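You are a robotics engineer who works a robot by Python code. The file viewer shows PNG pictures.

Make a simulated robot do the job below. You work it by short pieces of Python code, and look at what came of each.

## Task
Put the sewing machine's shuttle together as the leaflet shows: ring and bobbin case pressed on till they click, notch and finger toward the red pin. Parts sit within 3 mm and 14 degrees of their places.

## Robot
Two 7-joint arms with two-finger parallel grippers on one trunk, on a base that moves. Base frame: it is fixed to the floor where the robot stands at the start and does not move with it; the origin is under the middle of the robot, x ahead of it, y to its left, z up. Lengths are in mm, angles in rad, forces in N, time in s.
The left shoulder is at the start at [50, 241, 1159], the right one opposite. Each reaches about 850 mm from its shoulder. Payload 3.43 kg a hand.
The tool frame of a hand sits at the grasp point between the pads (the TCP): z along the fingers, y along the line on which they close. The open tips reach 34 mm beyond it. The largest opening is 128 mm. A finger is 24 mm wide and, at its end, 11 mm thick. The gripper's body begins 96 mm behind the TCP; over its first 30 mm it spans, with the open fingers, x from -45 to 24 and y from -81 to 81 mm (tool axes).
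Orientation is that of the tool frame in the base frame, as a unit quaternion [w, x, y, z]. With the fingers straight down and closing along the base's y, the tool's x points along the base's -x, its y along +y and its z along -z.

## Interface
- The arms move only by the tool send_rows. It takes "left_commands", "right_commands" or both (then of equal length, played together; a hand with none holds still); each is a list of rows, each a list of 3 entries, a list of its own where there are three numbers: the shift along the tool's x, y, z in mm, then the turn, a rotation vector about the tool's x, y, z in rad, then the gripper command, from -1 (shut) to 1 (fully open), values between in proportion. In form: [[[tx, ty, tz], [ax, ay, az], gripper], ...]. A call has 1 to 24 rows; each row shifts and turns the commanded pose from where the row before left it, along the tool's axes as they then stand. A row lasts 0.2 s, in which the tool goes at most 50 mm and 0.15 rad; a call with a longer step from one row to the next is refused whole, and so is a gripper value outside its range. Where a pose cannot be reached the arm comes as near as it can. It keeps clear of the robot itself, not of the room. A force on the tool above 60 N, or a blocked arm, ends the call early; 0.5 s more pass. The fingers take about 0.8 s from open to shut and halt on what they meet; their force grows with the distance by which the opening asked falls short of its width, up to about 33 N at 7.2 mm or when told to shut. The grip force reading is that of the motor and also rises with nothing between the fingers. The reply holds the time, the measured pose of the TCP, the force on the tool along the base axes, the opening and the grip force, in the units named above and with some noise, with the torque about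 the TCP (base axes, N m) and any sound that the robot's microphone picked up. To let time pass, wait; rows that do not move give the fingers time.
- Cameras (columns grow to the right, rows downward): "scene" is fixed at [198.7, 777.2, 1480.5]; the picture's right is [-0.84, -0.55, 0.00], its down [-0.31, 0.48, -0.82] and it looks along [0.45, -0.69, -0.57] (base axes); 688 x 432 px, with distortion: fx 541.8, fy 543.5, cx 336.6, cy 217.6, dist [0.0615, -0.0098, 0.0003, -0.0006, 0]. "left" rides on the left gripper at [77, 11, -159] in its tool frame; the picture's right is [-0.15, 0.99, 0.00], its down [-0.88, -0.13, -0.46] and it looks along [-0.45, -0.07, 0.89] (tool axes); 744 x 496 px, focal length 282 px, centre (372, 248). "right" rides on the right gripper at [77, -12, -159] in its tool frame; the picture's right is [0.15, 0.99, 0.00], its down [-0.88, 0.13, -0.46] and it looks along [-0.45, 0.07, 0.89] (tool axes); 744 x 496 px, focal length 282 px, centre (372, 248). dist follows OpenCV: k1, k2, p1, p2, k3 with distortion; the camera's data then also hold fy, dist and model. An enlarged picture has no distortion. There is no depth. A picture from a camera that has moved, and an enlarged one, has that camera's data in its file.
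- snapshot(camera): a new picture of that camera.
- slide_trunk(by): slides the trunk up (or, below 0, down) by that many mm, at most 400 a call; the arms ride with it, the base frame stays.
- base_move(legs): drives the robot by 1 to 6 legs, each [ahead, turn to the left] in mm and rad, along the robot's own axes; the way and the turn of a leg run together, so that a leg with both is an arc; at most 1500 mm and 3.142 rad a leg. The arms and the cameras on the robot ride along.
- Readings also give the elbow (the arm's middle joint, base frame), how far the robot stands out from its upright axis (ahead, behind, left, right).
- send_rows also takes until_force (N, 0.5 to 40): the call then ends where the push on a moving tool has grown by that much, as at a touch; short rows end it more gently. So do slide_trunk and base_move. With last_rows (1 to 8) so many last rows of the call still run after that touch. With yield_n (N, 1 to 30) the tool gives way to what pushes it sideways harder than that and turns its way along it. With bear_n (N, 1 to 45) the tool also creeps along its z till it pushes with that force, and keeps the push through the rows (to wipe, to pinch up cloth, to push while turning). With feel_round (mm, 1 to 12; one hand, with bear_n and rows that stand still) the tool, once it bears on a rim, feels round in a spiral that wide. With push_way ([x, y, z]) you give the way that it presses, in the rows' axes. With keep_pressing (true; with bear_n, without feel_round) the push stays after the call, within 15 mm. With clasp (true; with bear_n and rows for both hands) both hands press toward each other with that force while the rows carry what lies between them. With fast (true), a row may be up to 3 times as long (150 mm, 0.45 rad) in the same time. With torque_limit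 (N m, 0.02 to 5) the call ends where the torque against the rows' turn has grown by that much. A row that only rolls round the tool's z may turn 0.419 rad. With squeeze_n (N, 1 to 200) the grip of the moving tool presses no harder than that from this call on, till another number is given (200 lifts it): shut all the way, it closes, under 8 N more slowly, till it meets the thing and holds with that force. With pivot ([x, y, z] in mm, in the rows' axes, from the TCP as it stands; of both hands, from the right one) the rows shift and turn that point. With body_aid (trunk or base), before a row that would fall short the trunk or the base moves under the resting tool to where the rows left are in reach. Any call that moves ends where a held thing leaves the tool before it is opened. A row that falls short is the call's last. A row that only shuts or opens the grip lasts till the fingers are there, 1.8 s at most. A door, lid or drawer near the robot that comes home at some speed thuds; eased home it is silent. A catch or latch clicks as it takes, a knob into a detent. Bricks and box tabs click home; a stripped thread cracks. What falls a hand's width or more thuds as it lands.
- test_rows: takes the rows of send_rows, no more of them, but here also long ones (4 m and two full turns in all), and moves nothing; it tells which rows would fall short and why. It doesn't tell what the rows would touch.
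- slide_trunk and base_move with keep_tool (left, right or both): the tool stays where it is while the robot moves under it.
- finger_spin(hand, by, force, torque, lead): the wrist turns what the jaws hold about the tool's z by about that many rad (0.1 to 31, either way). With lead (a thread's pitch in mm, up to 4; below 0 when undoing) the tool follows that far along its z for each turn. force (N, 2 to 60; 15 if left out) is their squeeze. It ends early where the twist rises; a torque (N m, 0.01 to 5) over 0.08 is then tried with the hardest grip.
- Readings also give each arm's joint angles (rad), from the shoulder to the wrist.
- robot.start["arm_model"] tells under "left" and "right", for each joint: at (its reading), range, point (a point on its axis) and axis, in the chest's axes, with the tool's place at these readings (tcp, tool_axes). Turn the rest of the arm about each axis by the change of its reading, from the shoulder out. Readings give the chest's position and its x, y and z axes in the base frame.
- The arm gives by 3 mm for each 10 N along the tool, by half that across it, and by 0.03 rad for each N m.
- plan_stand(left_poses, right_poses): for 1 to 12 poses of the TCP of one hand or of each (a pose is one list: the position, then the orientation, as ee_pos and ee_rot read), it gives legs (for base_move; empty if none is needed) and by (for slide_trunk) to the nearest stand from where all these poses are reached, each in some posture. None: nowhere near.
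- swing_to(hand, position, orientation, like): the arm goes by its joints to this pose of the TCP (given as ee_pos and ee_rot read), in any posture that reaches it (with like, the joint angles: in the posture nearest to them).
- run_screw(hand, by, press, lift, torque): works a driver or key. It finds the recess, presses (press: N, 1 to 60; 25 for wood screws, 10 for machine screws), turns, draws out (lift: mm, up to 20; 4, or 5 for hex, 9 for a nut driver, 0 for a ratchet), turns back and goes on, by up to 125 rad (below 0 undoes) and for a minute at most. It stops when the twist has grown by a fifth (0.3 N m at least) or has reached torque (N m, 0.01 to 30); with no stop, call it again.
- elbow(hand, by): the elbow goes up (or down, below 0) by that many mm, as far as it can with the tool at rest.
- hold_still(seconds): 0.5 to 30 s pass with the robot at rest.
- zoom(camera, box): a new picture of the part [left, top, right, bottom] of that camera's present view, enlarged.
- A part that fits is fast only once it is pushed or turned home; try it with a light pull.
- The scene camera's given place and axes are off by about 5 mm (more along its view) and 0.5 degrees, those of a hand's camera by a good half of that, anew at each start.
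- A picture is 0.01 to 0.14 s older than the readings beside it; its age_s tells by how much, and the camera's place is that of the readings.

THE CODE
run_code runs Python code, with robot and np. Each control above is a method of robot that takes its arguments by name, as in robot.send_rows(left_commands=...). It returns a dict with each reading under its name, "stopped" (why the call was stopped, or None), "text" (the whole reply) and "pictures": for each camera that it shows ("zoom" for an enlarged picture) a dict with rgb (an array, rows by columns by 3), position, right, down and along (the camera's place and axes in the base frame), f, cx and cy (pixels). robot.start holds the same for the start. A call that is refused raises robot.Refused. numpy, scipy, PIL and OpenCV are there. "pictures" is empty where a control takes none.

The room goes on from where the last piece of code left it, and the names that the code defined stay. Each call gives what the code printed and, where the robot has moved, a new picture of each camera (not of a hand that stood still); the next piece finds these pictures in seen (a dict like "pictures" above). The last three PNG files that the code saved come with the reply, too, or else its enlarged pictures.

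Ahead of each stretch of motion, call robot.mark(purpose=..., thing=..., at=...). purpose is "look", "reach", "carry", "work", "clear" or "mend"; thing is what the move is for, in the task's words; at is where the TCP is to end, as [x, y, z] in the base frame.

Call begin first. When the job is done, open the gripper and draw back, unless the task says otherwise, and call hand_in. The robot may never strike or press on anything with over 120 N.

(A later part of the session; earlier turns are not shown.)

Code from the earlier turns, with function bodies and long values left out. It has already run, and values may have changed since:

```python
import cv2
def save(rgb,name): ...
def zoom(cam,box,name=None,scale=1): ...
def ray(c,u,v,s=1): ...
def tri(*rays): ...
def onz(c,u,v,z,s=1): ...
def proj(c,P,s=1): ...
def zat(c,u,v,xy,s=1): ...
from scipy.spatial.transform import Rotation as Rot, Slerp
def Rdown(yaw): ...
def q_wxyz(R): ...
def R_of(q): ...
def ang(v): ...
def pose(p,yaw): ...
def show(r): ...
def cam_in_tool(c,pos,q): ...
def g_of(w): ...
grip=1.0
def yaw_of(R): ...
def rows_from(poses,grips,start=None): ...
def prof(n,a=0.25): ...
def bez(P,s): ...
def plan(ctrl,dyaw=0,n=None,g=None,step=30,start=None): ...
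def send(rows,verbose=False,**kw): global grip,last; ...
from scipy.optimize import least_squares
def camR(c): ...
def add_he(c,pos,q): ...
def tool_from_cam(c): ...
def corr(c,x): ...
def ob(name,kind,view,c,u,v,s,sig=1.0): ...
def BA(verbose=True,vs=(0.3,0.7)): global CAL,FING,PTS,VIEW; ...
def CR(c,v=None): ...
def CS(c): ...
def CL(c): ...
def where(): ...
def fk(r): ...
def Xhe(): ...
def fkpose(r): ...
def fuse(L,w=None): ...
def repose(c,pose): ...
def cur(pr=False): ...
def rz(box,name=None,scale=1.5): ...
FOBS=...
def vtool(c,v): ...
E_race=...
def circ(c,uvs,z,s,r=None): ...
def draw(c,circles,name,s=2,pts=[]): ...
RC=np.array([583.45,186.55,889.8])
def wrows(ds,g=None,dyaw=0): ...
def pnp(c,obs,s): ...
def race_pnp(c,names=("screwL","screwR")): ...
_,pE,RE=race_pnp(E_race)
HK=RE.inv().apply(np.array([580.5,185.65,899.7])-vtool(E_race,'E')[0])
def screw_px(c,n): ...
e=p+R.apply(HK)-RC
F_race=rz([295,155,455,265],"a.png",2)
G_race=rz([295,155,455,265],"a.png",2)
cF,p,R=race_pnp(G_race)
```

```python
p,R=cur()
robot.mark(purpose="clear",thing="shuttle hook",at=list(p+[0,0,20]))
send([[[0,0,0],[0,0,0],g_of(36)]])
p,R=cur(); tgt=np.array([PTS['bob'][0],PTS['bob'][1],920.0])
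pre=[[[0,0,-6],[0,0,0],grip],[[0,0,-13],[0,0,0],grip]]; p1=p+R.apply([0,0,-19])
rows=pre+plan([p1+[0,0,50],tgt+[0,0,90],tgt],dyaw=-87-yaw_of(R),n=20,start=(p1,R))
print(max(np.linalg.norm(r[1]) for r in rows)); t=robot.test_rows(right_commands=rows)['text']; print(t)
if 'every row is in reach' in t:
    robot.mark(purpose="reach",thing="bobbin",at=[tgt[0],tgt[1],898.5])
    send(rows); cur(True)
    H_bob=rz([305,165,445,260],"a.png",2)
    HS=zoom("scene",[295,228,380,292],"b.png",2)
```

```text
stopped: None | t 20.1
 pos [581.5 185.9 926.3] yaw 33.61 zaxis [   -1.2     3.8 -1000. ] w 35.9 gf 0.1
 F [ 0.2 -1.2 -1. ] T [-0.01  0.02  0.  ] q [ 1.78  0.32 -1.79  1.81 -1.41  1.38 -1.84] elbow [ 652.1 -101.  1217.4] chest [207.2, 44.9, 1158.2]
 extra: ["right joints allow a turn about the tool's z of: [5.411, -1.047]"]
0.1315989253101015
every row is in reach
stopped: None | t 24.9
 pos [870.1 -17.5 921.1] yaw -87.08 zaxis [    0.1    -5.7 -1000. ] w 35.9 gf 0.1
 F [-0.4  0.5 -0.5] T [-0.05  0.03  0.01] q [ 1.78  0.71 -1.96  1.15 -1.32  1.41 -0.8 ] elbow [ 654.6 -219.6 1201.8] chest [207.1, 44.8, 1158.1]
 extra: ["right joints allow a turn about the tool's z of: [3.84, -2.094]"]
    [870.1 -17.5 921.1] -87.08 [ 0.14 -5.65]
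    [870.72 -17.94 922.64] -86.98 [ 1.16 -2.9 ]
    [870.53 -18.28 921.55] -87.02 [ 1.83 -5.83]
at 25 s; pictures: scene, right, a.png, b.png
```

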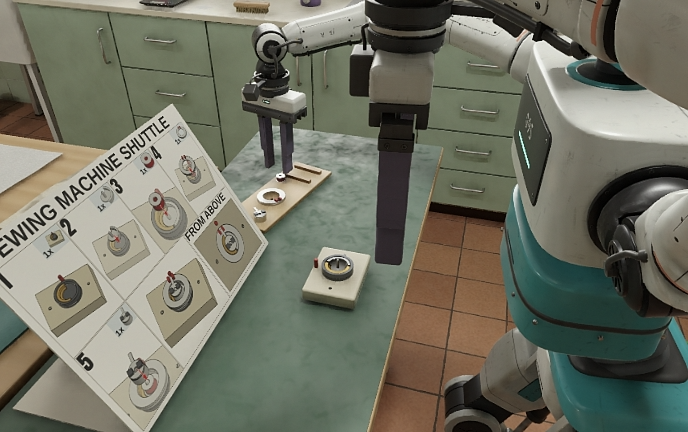

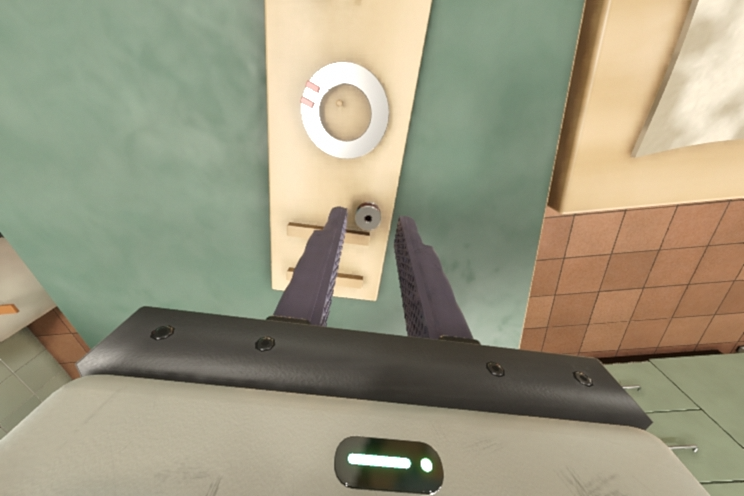

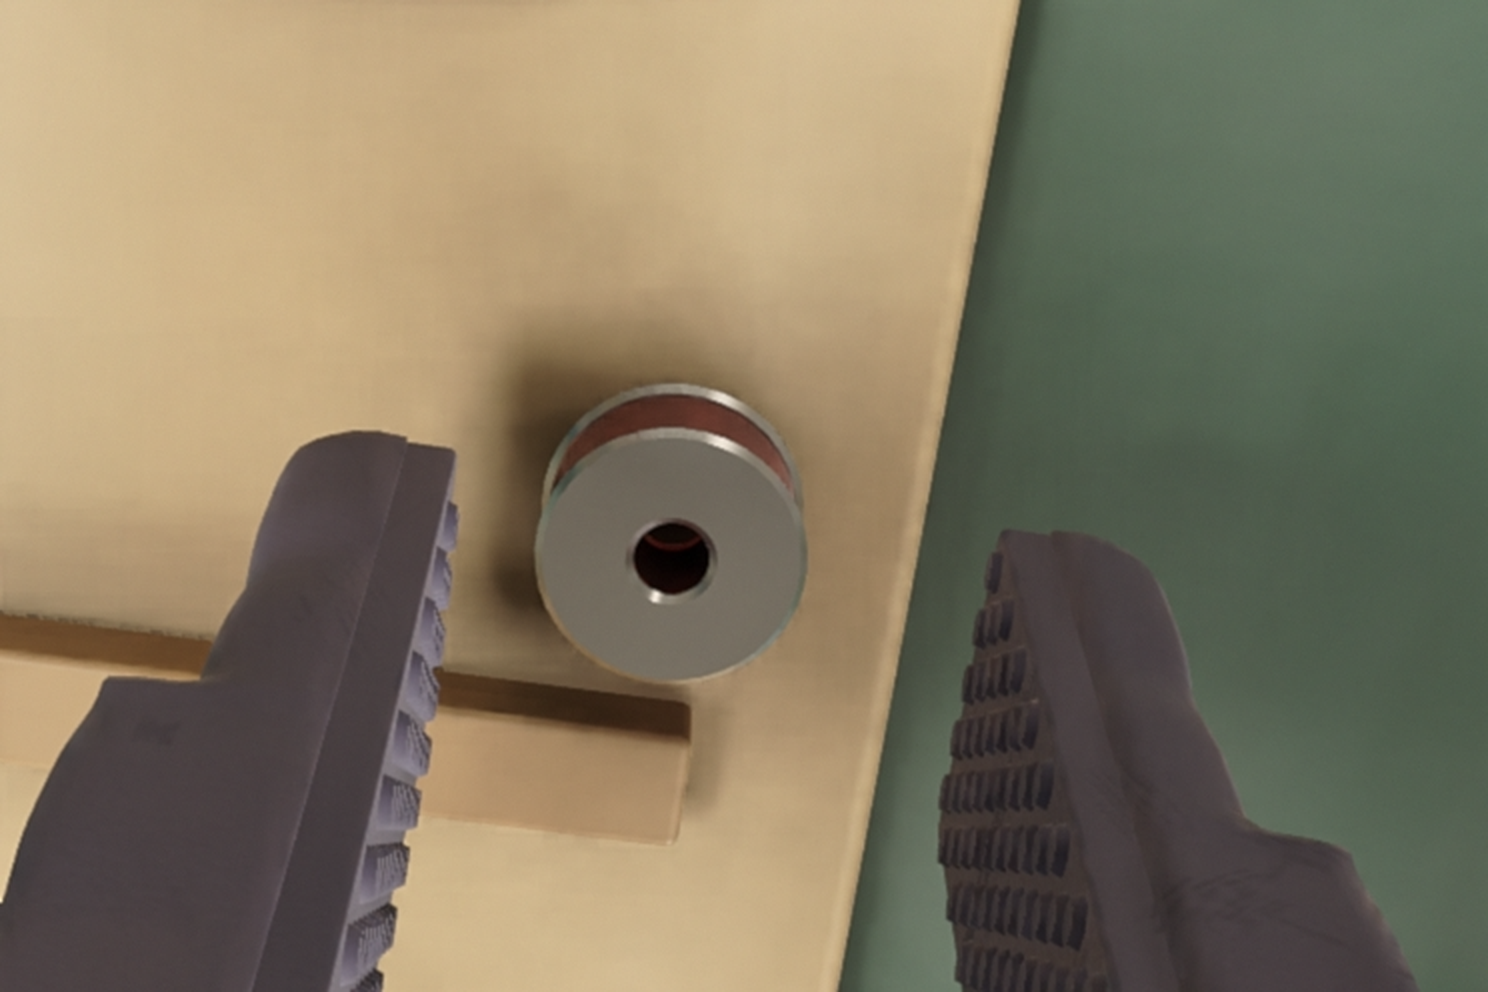

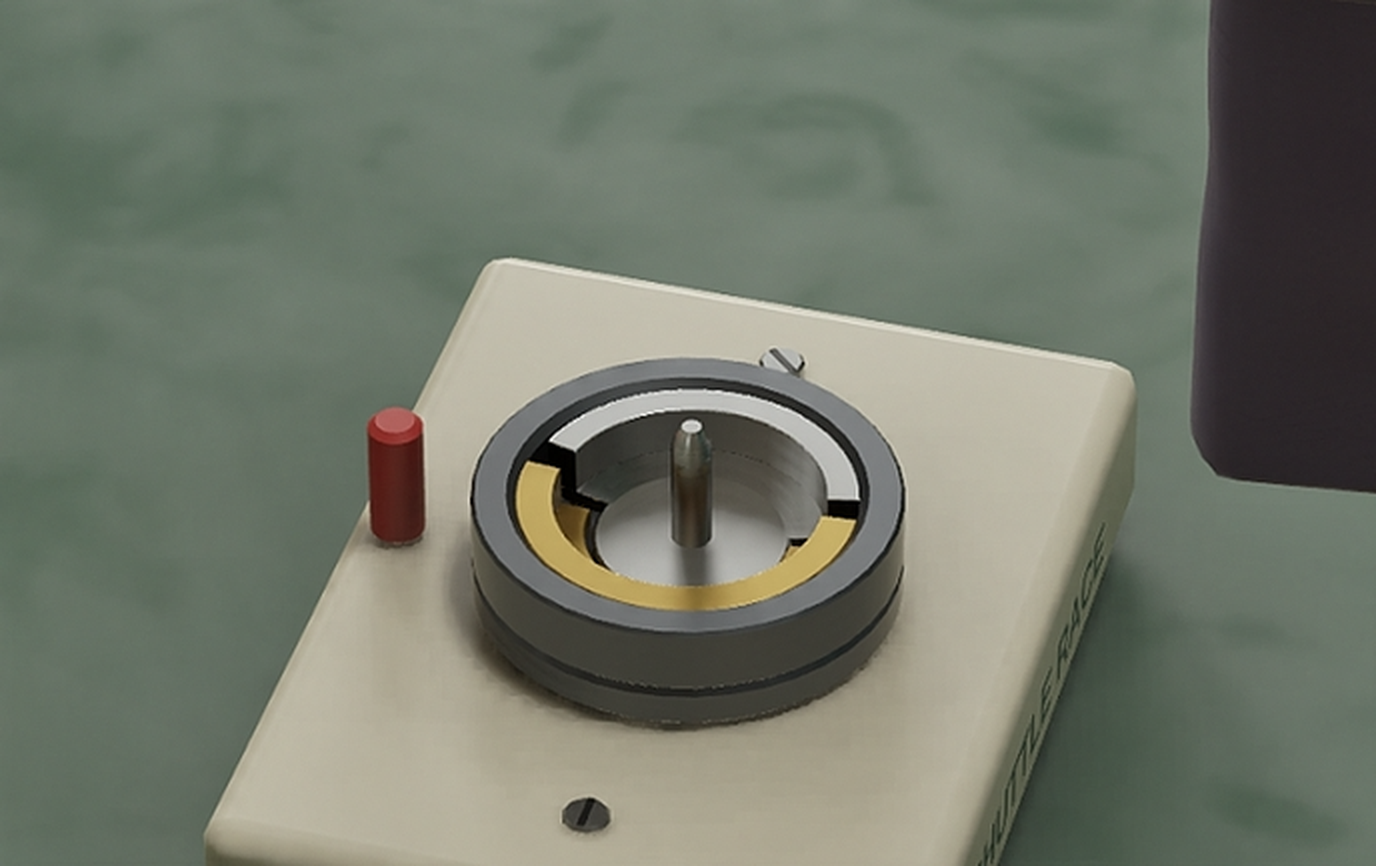

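```python
H_ring=rz([285,55,405,165],"c.png",1.5)
ob("bob",'R','H',H_bob,671.5,561,2)
cH,p,R=pnp(H_bob,{'bob':(671.5,561)},2)
d=np.array([PTS['bob'][0],PTS['bob'][1],898.0])-p; print(d); d[:2]*=0.6; d[2]+=0.5
send(wrows([d*[0.3,0.3,0.18],d*[0.5,0.5,0.34],d*[0.2,0.2,0.32],d*[0,0,0.16]],g=g_of(31)))
I_bob=rz([305,175,445,270],"a.png",2); cur(True)
print("stud now",onz(CS(HS),692,426,900.8,2),onz(CS(HS),858,500,889.5,2))
```

```text
pnp [ 0.25  0.72  0.08 -0.23  0.08  0.  ] cost 0.32 tool [870.86 -18.6  922.01] -87.03 [ 1.28 -5.15]
[ -2.43  -1.39 -24.01]
stopped: None | t 25.9
 pos [869.2 -18.6 898.3] yaw -87.08 zaxis [   -1.3    -4.3 -1000. ] w 30.6 gf 0.1
 F [-0.2  0.3  0. ] T [ 0.   -0.01 -0.03] q [ 1.74  0.71 -1.97  1.16 -1.34  1.36 -0.79] elbow [ 655.9 -221.3 1188.8] chest [207.2, 44.9, 1158.1]
 extra: ["right joints allow a turn about the tool's z of: [3.84, -2.094]"]
    [869.2 -18.6 898.3] -87.08 [-1.31 -4.28]
    [868.98 -20.24 897.14] -87.03 [ 1.86 -5.35]
    [868.77 -19.61 896.91] -87.13 [ 0.02 -5.3 ]
stud now [582.83 186.41 900.8 ] [565.19 175.56 889.5 ]
at 26 s; pictures: scene, right, c.png, a.png
```

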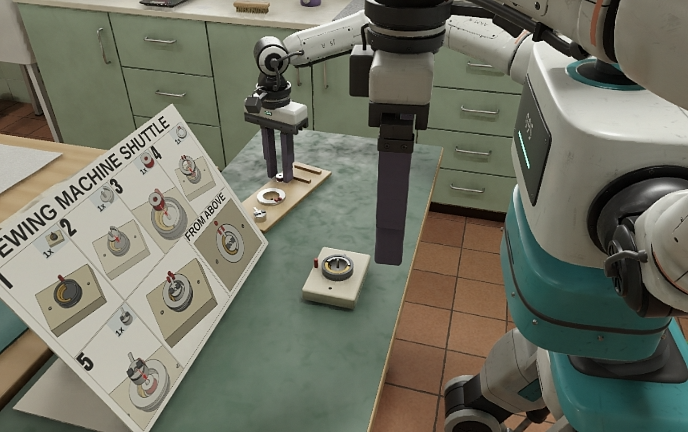

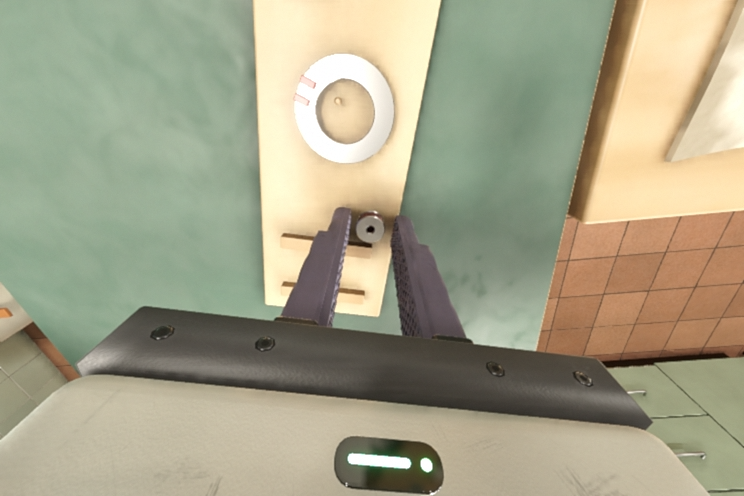

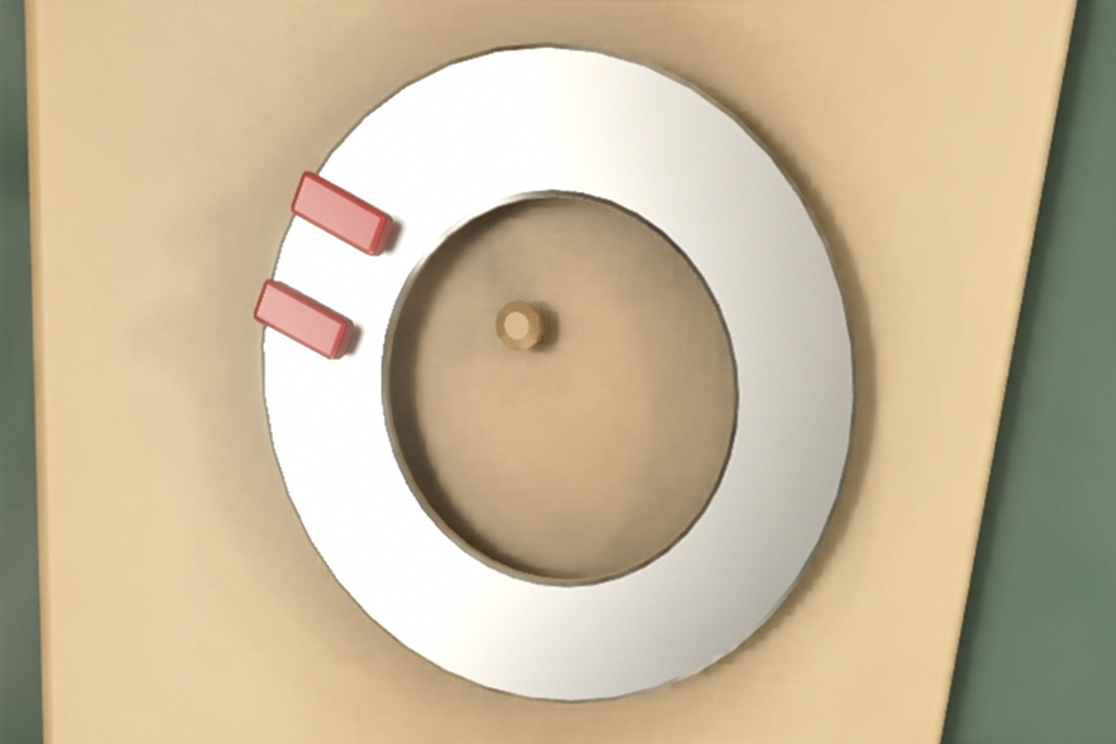

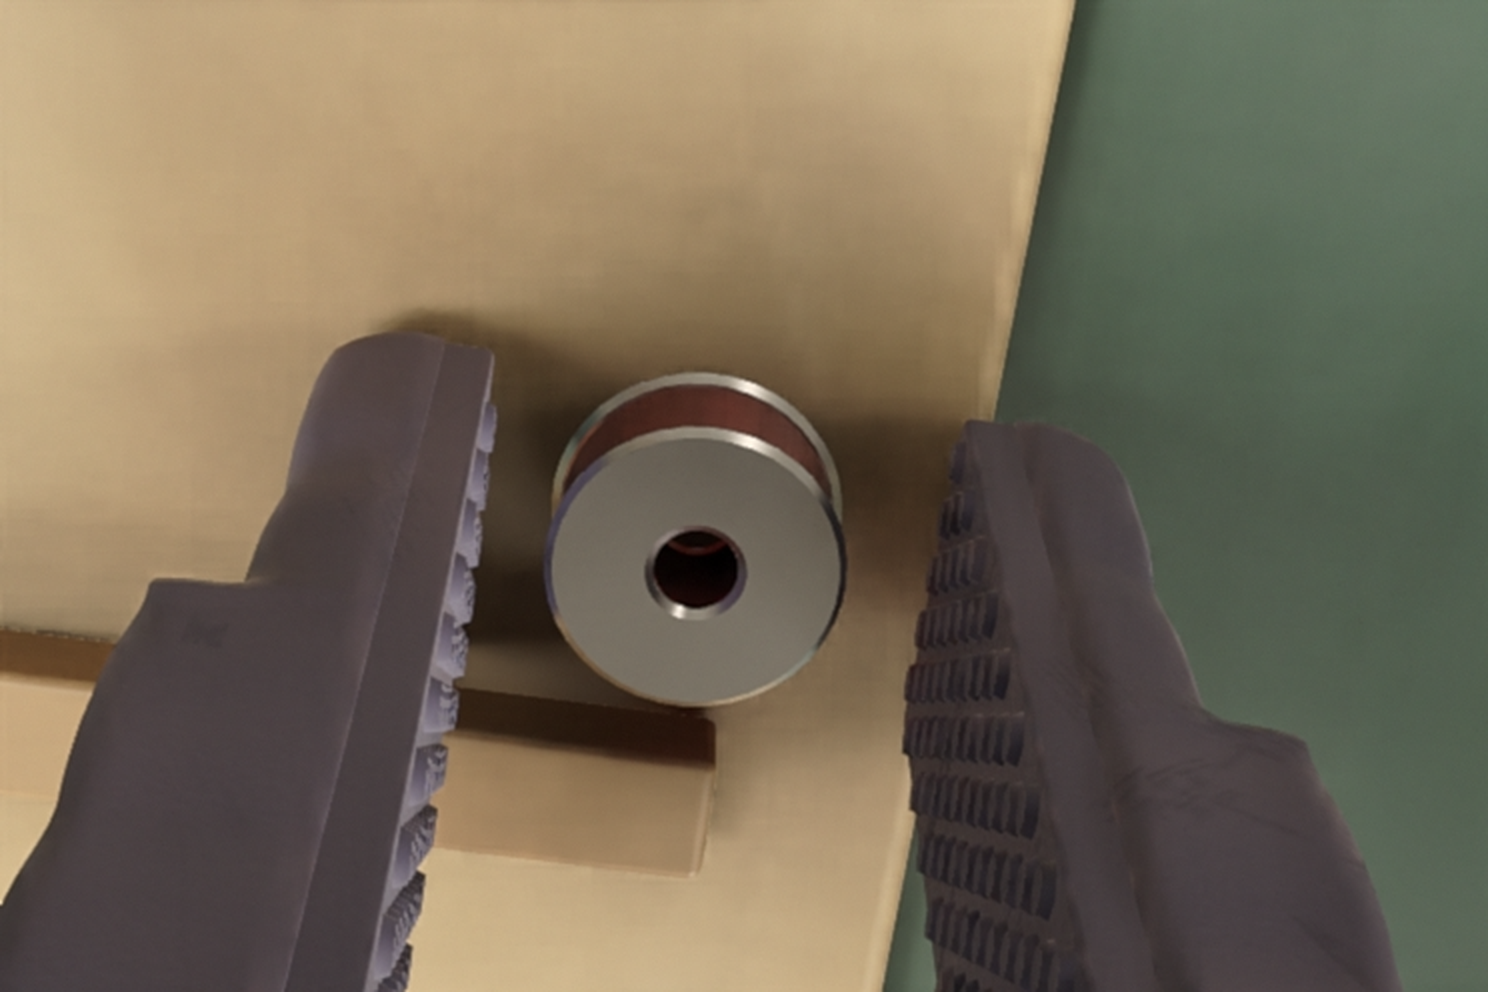

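```python
ob("peg",'R','H',H_ring,517,325,1.5);ob("n1",'R','H',H_ring,339,213,1.5);ob("n2",'R','H',H_ring,300,320,1.5)
ob("bob",'R','I',I_bob,696,572,2)
cI,p,R=pnp(I_bob,{'bob':(696,572)},2); print(R.inv().apply(PTS['bob']-p))
send([[[0,0,0],[0,0,0],-1]],squeeze_n=12)
J_bob=rz([305,175,445,270],"a.png",2); cur(True)
JS=zoom("scene",[248,155,315,200],"b.png",2)
```

```text
pnp [ 0.06  0.74  0.05 -0.21  0.02 -0.  ] cost 0.29 tool [869.15 -20.19 897.69] -87.09 [ 0.22 -5.23]
[ 0.38 -0.71 27.71]
stopped: None | t 27.5
 pos [870.2 -19.  896.2] yaw -87.08 zaxis [    0.1    -5.7 -1000. ] w 19.7 gf 10.2
 F [ 0.7 -1.1  0. ] T [-0.01  0.    0.01] q [ 1.74  0.71 -1.97  1.15 -1.34  1.36 -0.8 ] elbow [ 655.9 -221.3 1188.8] chest [207.2, 44.9, 1158.1]
 extra: ["right joints allow a turn about the tool's z of: [3.84, -2.094]"]
    [870.2 -19.  896.2] -87.08 [ 0.14 -5.65]
    [869.58 -20.17 897.07] -87.03 [ 2.54 -5.56]
    [869.39 -19.25 897.16] -87.07 [ 1.07 -5.49]
at 28 s; pictures: scene, right, a.png, b.png
```

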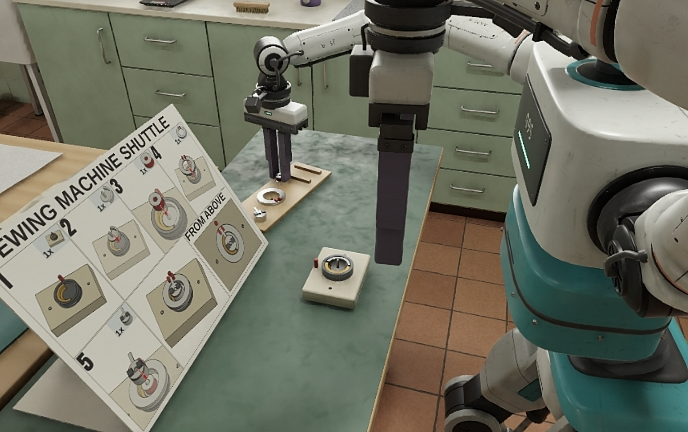

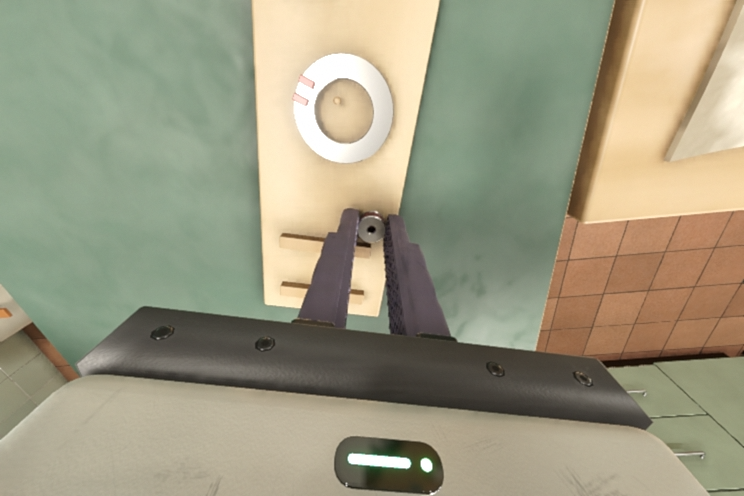

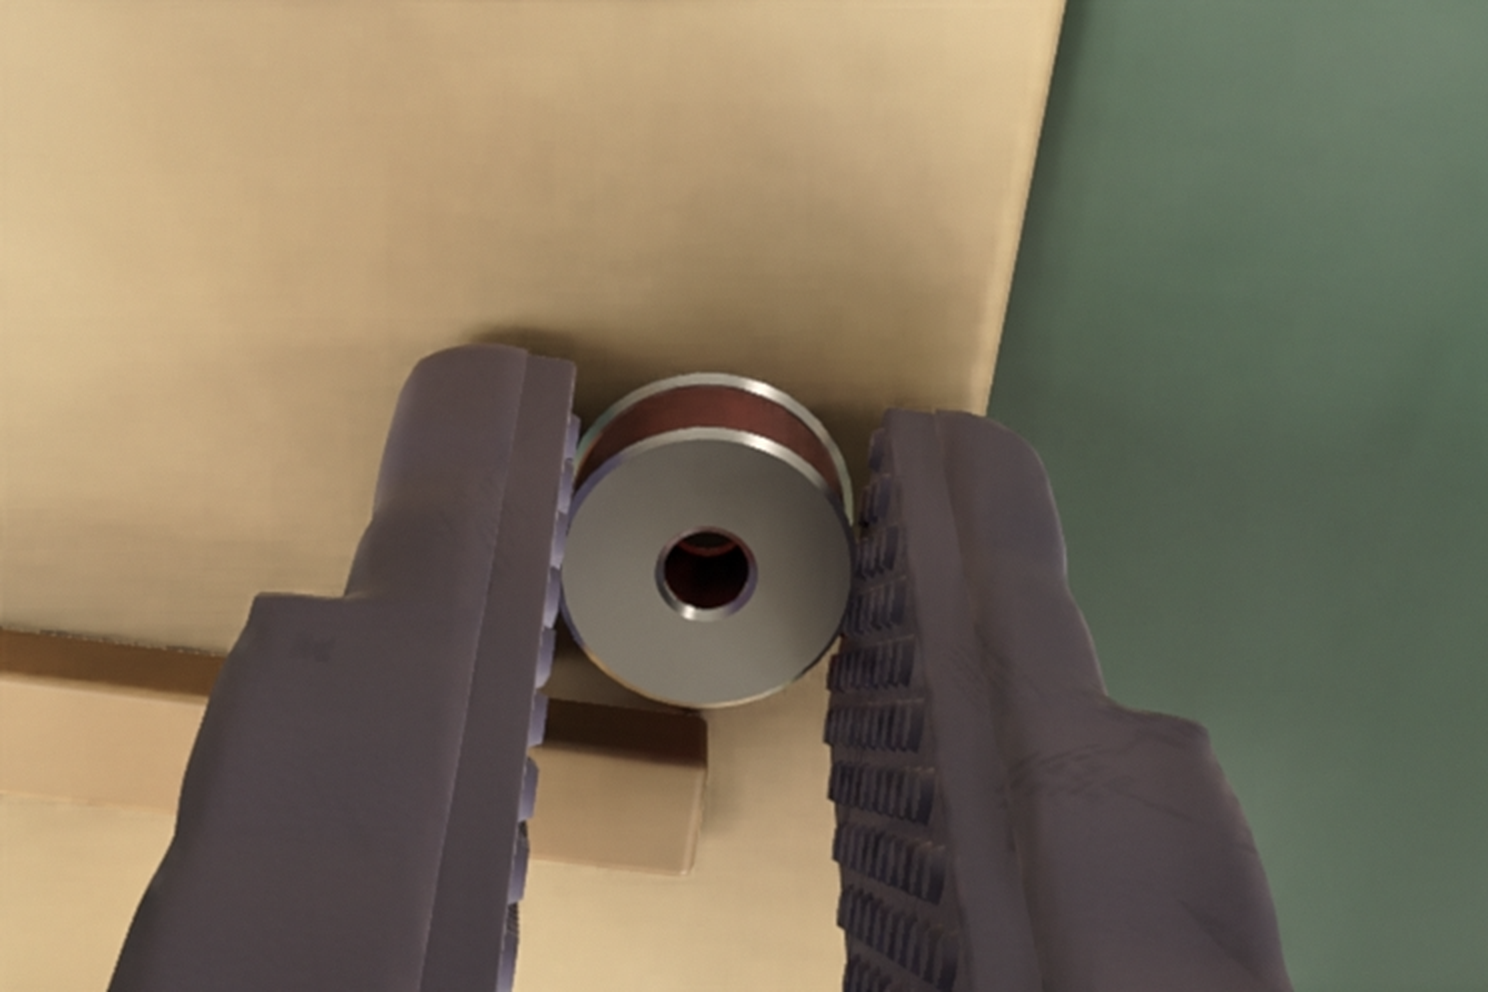

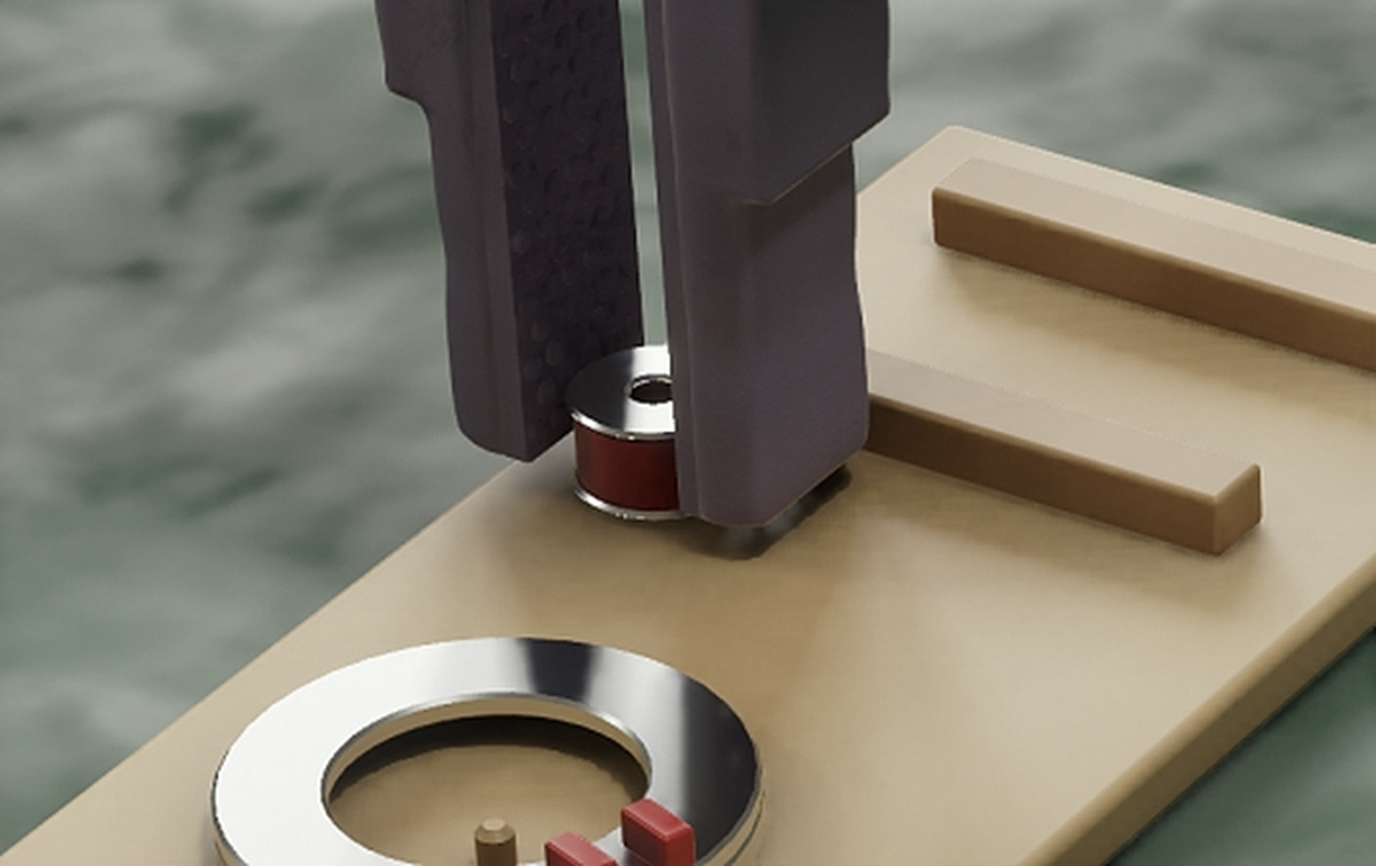

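```python
def carry(tgt,yaw,up=50,over=60,n=17,post=(-5,-2,-0.7),g=None,dyaw=None,pre=(4,10)):
    p,R=cur(); tgt=np.array(tgt,float)
    prer=[[[0,0,-float(d)],[0,0,0],grip] for d in pre]; p1=p+R.apply([0,0,-sum(pre)]); t1=tgt+[0,0,-sum(post)]
    rows=prer+plan([p1+[0,0,up],t1+[0,0,over],t1],dyaw=(yaw-yaw_of(R)) if dyaw is None else dyaw,n=n,start=(p1,R),g=g)
    rows+=[[[0,0,-float(d)],[0,0,0],rows[-1][2]] for d in post]
    t=robot.test_rows(right_commands=rows)['text']; print(len(rows),"max turn %.3f"%max(np.linalg.norm(r[1]) for r in rows),"max step %.1f"%max(np.linalg.norm(r[0]) for r in rows),t)
    assert 'every row is in reach' in t
    return rows
rows=carry([583,186.4,947],-15,up=70,over=40,n=15)
robot.mark(purpose="carry",thing="bobbin",at=[583,186.4,924.5])
send(rows); cur(True)
K_race=rz([295,160,455,270],"a.png",2)
KS=zoom("scene",[295,228,380,292],"b.png",2)
```

```text
20 max turn 0.105 max step 31.6 every row is in reach
stopped: None | t 31.8
 pos [581.3 185.6 948.8] yaw -14.93 zaxis [   -2.5    -3.7 -1000. ] w 19.7 gf 9.5
 F [0.1 0.5 0.5] T [0.   0.02 0.01] q [ 1.85  0.32 -1.8   1.81 -1.34  1.38 -1.01] elbow [ 648.3 -102.3 1236.5] chest [207.2, 44.9, 1158.6]
 extra: ["right joints allow a turn about the tool's z of: [4.538, -1.92]"]
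    [581.3 185.6 948.8] -14.93 [-2.5 -3.7]
    [580.79 185.36 947.21] -14.87 [-1.47 -2.49]
    [581.76 185.3  948.35] -14.99 [-0.06 -2.21]
at 32 s; pictures: scene, right, a.png, b.png
```

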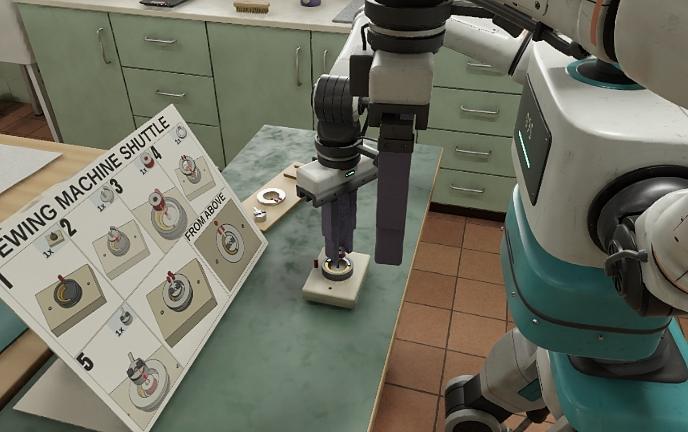

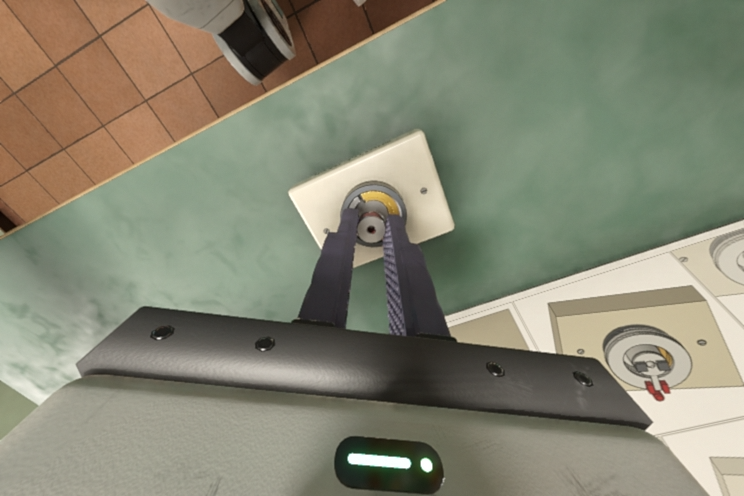

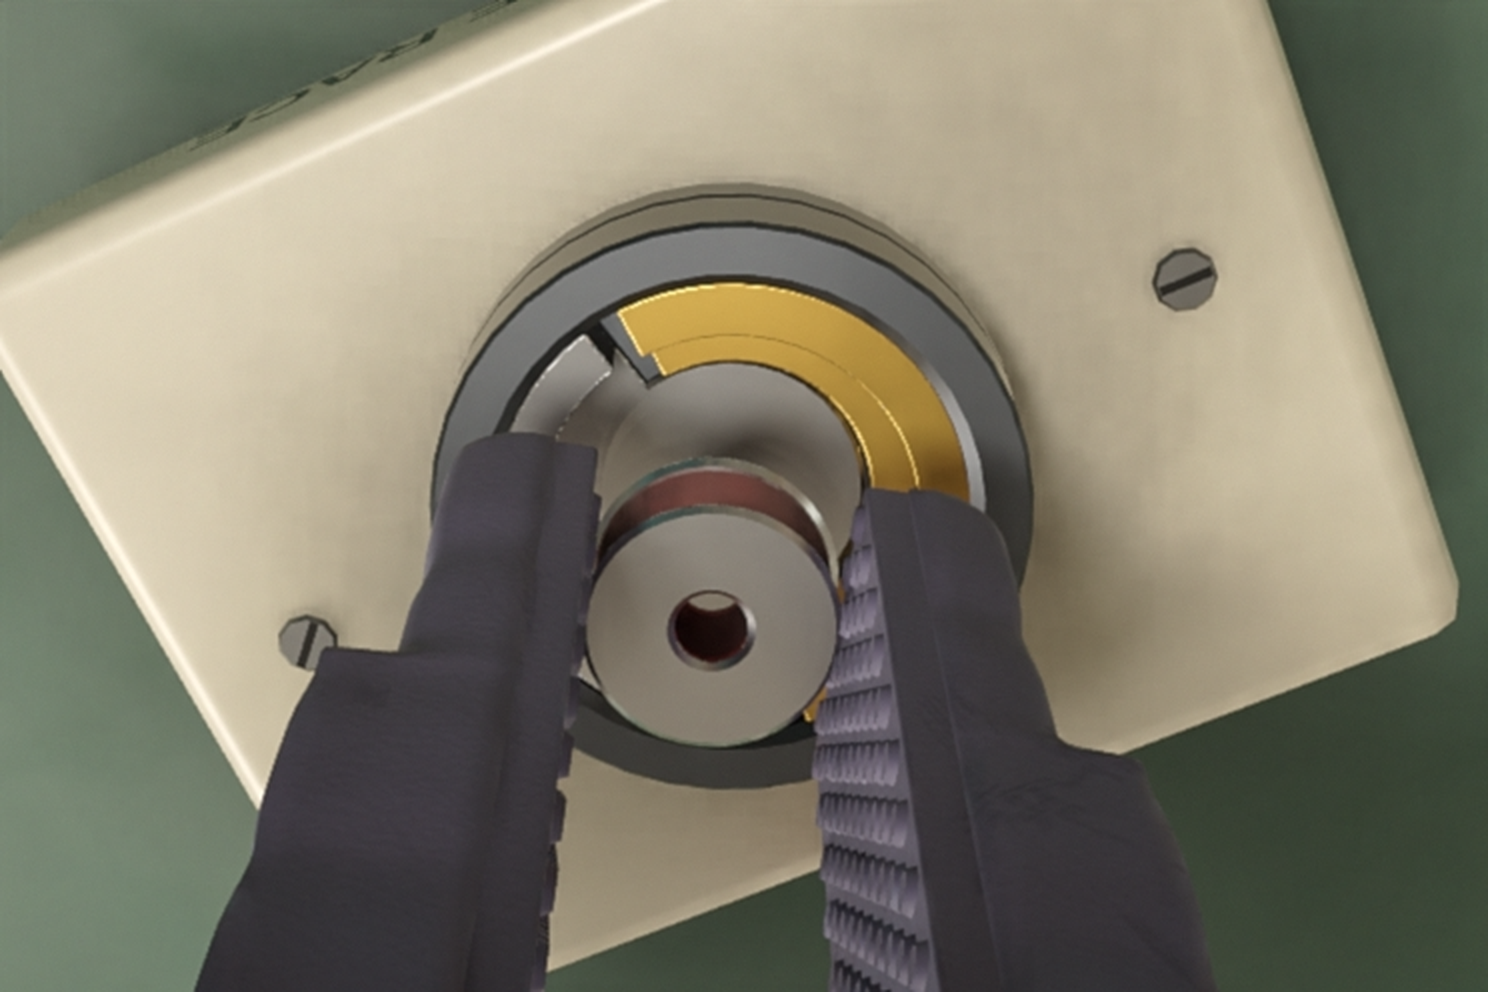

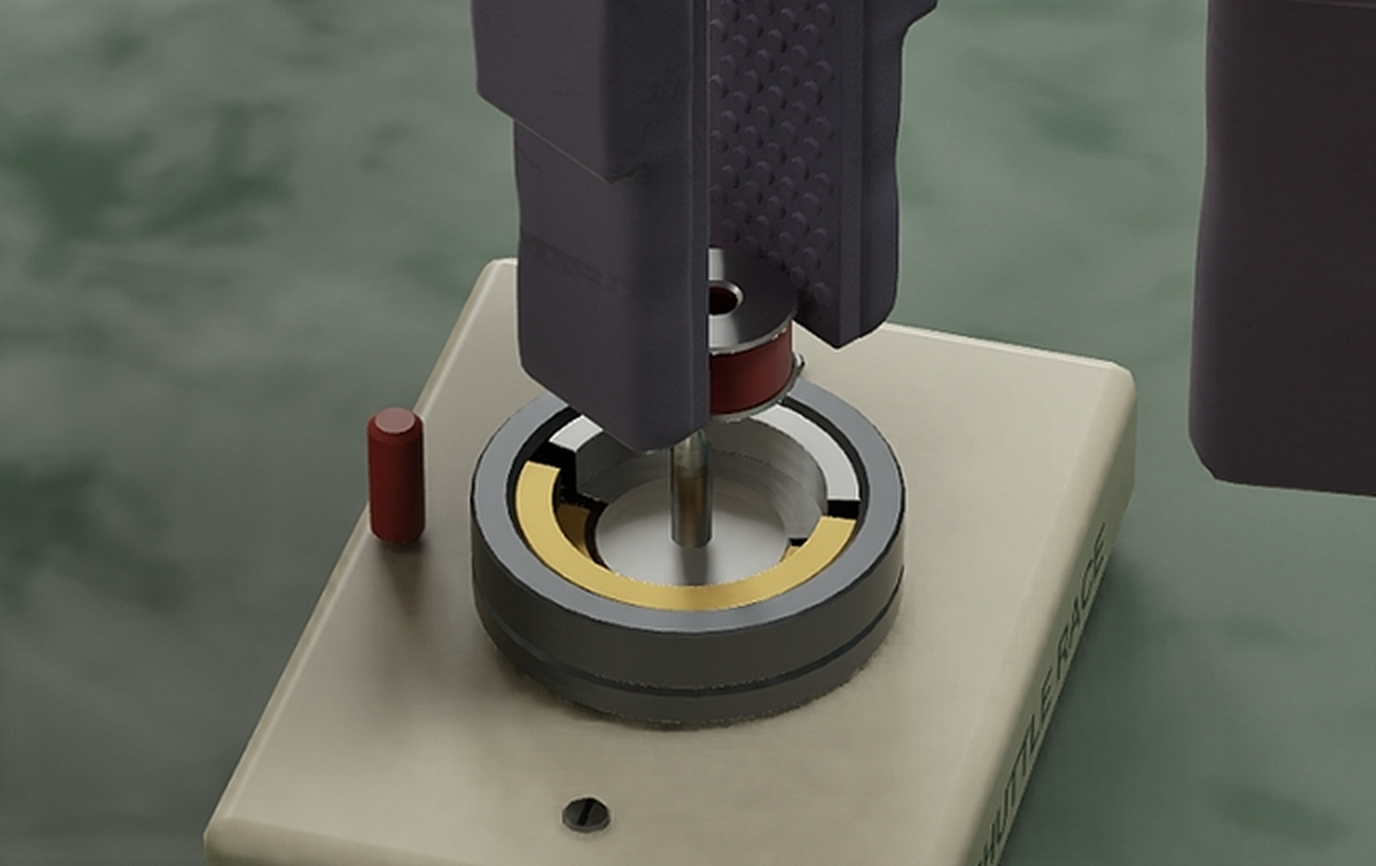

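```python
ob("screwR",'R','K',K_race,308,643,2);ob("screwL",'R','K',K_race,1185.5,280.5,2);ob("drv",'R','K',K_race,617,314,2)
ob("bobK",'R','K',K_race,711.5,630,2);ob("bobK",'S','S',KS,717,297,2)
ob("rim1K",'R','K',K_race,584,334,2);ob("rim1K",'S','S',KS,859,500,2)
FOBS+=[('R',K_race,K_race,'K',19.7,1,-1,598,448,2),('R',K_race,K_race,'K',19.7,1,1,865,488,2),('S',KS,K_race,'K',19.7,1,-1,839,347,2),('S',KS,K_race,'K',19.7,1,1,710,426,2)]
BA(vs=(0.7,1.2))
p,R=vtool(K_race,'K'); BB=R.inv().apply(PTS['bobK']-p); print(p,BB, (PTS['screwL']+PTS['screwR'])/2)
print("stud",onz(CS(HS),692,426,PTS['rim1K'][2]+11.3,2))
```

```text
cost 20.788982535414902 n 120
  res trayc S [-1.51  1.11]
  fres R A 1 1 [-1.79 -0.77]
{'S': array([-1.86,  2.71, -0.78, -3.24,  1.  , -3.68]), 'R': array([ 1.08, -3.06,  2.58,  1.15, -1.9 , -2.84]), 'L': array([-3.82, -0.93,  0.05,  2.75, -0.8 , -1.11])} sdR [0.39 0.42 0.44 1.85 1.76 0.74] fing [-0.24  0.78 -0.09]
{'A': array([ 0.16,  0.04,  0.2 ,  0.06,  0.46, -0.45]), 'B': array([-0.56,  0.04, -0.02,  0.2 , -0.49,  0.13]), 'C': array([-0.12, -0.39, -0.07,  0.29, -0.07, -0.19]), 'E': array([-0.09,  0.51,  0.12, -0.31, -0.2 ,  0.14]), 'H': array([ 0.19,  0.36,  0.29, -0.31,  0.06,  0.15]), 'I': array([-0.  ,  0.42,  0.03, -0.24, -0.  , -0.  ]), 'K': array([-0.04, -0.14, -0.22, -0.15, -0.07, -0.29]), 'L0': array([-0.05, -0.2 ,  0.01,  0.35, -0.03,  0.22]), 'LA': array([-0.25,  0.12, -0.  , -0.1 , -0.04, -0.32]), 'S': array([0., 0., 0., 0., 0., 0.])}
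bob [868.31 -19.67 869.96] [0.36 0.36 0.64]
bobK [580.11 185.45 921.83] [0.43 0.42 0.75]
case [808.8  122.17 872.41] [0.47 0.4  0.69]
drv [563.52 178.91 889.75] [0.39 0.39 0.71]
n1 [816.46  61.41 870.14] [0.36 0.33 0.61]
n2 [813.73  51.82 870.11] [0.36 0.33 0.6 ]
peg [833.57  55.29 863.94] [0.36 0.34 0.62]
pin [619.74 197.93 893.15] [0.42 0.42 0.7 ]
race [583.34 186.46 890.  ] [0.42 0.42 0.71]
railA [805.87 -39.95 866.32] [0.41 0.42 0.76]
rim1 [843.95 -49.95 867.16] [0.36 0.37 0.64]
rim1E [562.85 174.83 908.74] [0.41 0.41 0.72]
rim1K [564.98 175.85 889.97] [0.43 0.43 0.77]
rim2 [819.91 -82.32 867.15] [0.39 0.41 0.66]
screwL [570.03 229.59 876.3 ] [0.4  0.42 0.7 ]
screwR [596.69 143.77 876.78] [0.4  0.37 0.73]
stud [836.05 -69.05 878.47] [0.36 0.38 0.64]
trayc [ 794.75 -111.22  858.4 ] [0.53 0.65 0.88]
[581.15 185.38 948.3 ] [ 1.01 -0.11 26.47] [583.36 186.68 876.54]
stud [582.68 186.77 901.27]
at 32 s; pictures: none, as the robot has not moved
```

```python
RC=np.array([583.36,186.65,890.0]); STUD=np.array([582.85,186.55,901.2])
send(wrows([[1.2,0.6,-3],[0.8,0.4,-3],[0,0,-1]]))
L_race=rz([295,160,455,270],"a.png",2); cL,p,R=race_pnp(L_race,("screwL",)); print(p+R.apply([0.7,-0.1,38.3])-STUD)
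LS=zoom("scene",[295,228,380,292],"b.png",2)
```

```text
stopped: None | t 32.8
 pos [584.8 188.2 941.3] yaw -14.93 zaxis [   -0.5    -4.  -1000. ] w 19.7 gf 10.1
 F [0.4 0.3 0.1] T [ 0.02 -0.01 -0.02] q [ 1.84  0.31 -1.81  1.8  -1.35  1.37 -1.02] elbow [ 653.3  -99.1 1233.7] chest [207.2, 44.9, 1158.6]
 extra: ["right joints allow a turn about the tool's z of: [4.538, -1.92]"]
{'screwL': array([1183.54,  260.79])}
pnp [ 0.12  0.4   0.06 -0.13  0.04  0.03] cost 0.10 tool [584.91 186.48 941.63] -14.91 [-0.8  -2.25]
[ 1.33 -0.08  2.14]
at 33 s; pictures: scene, right, a.png, b.png
```

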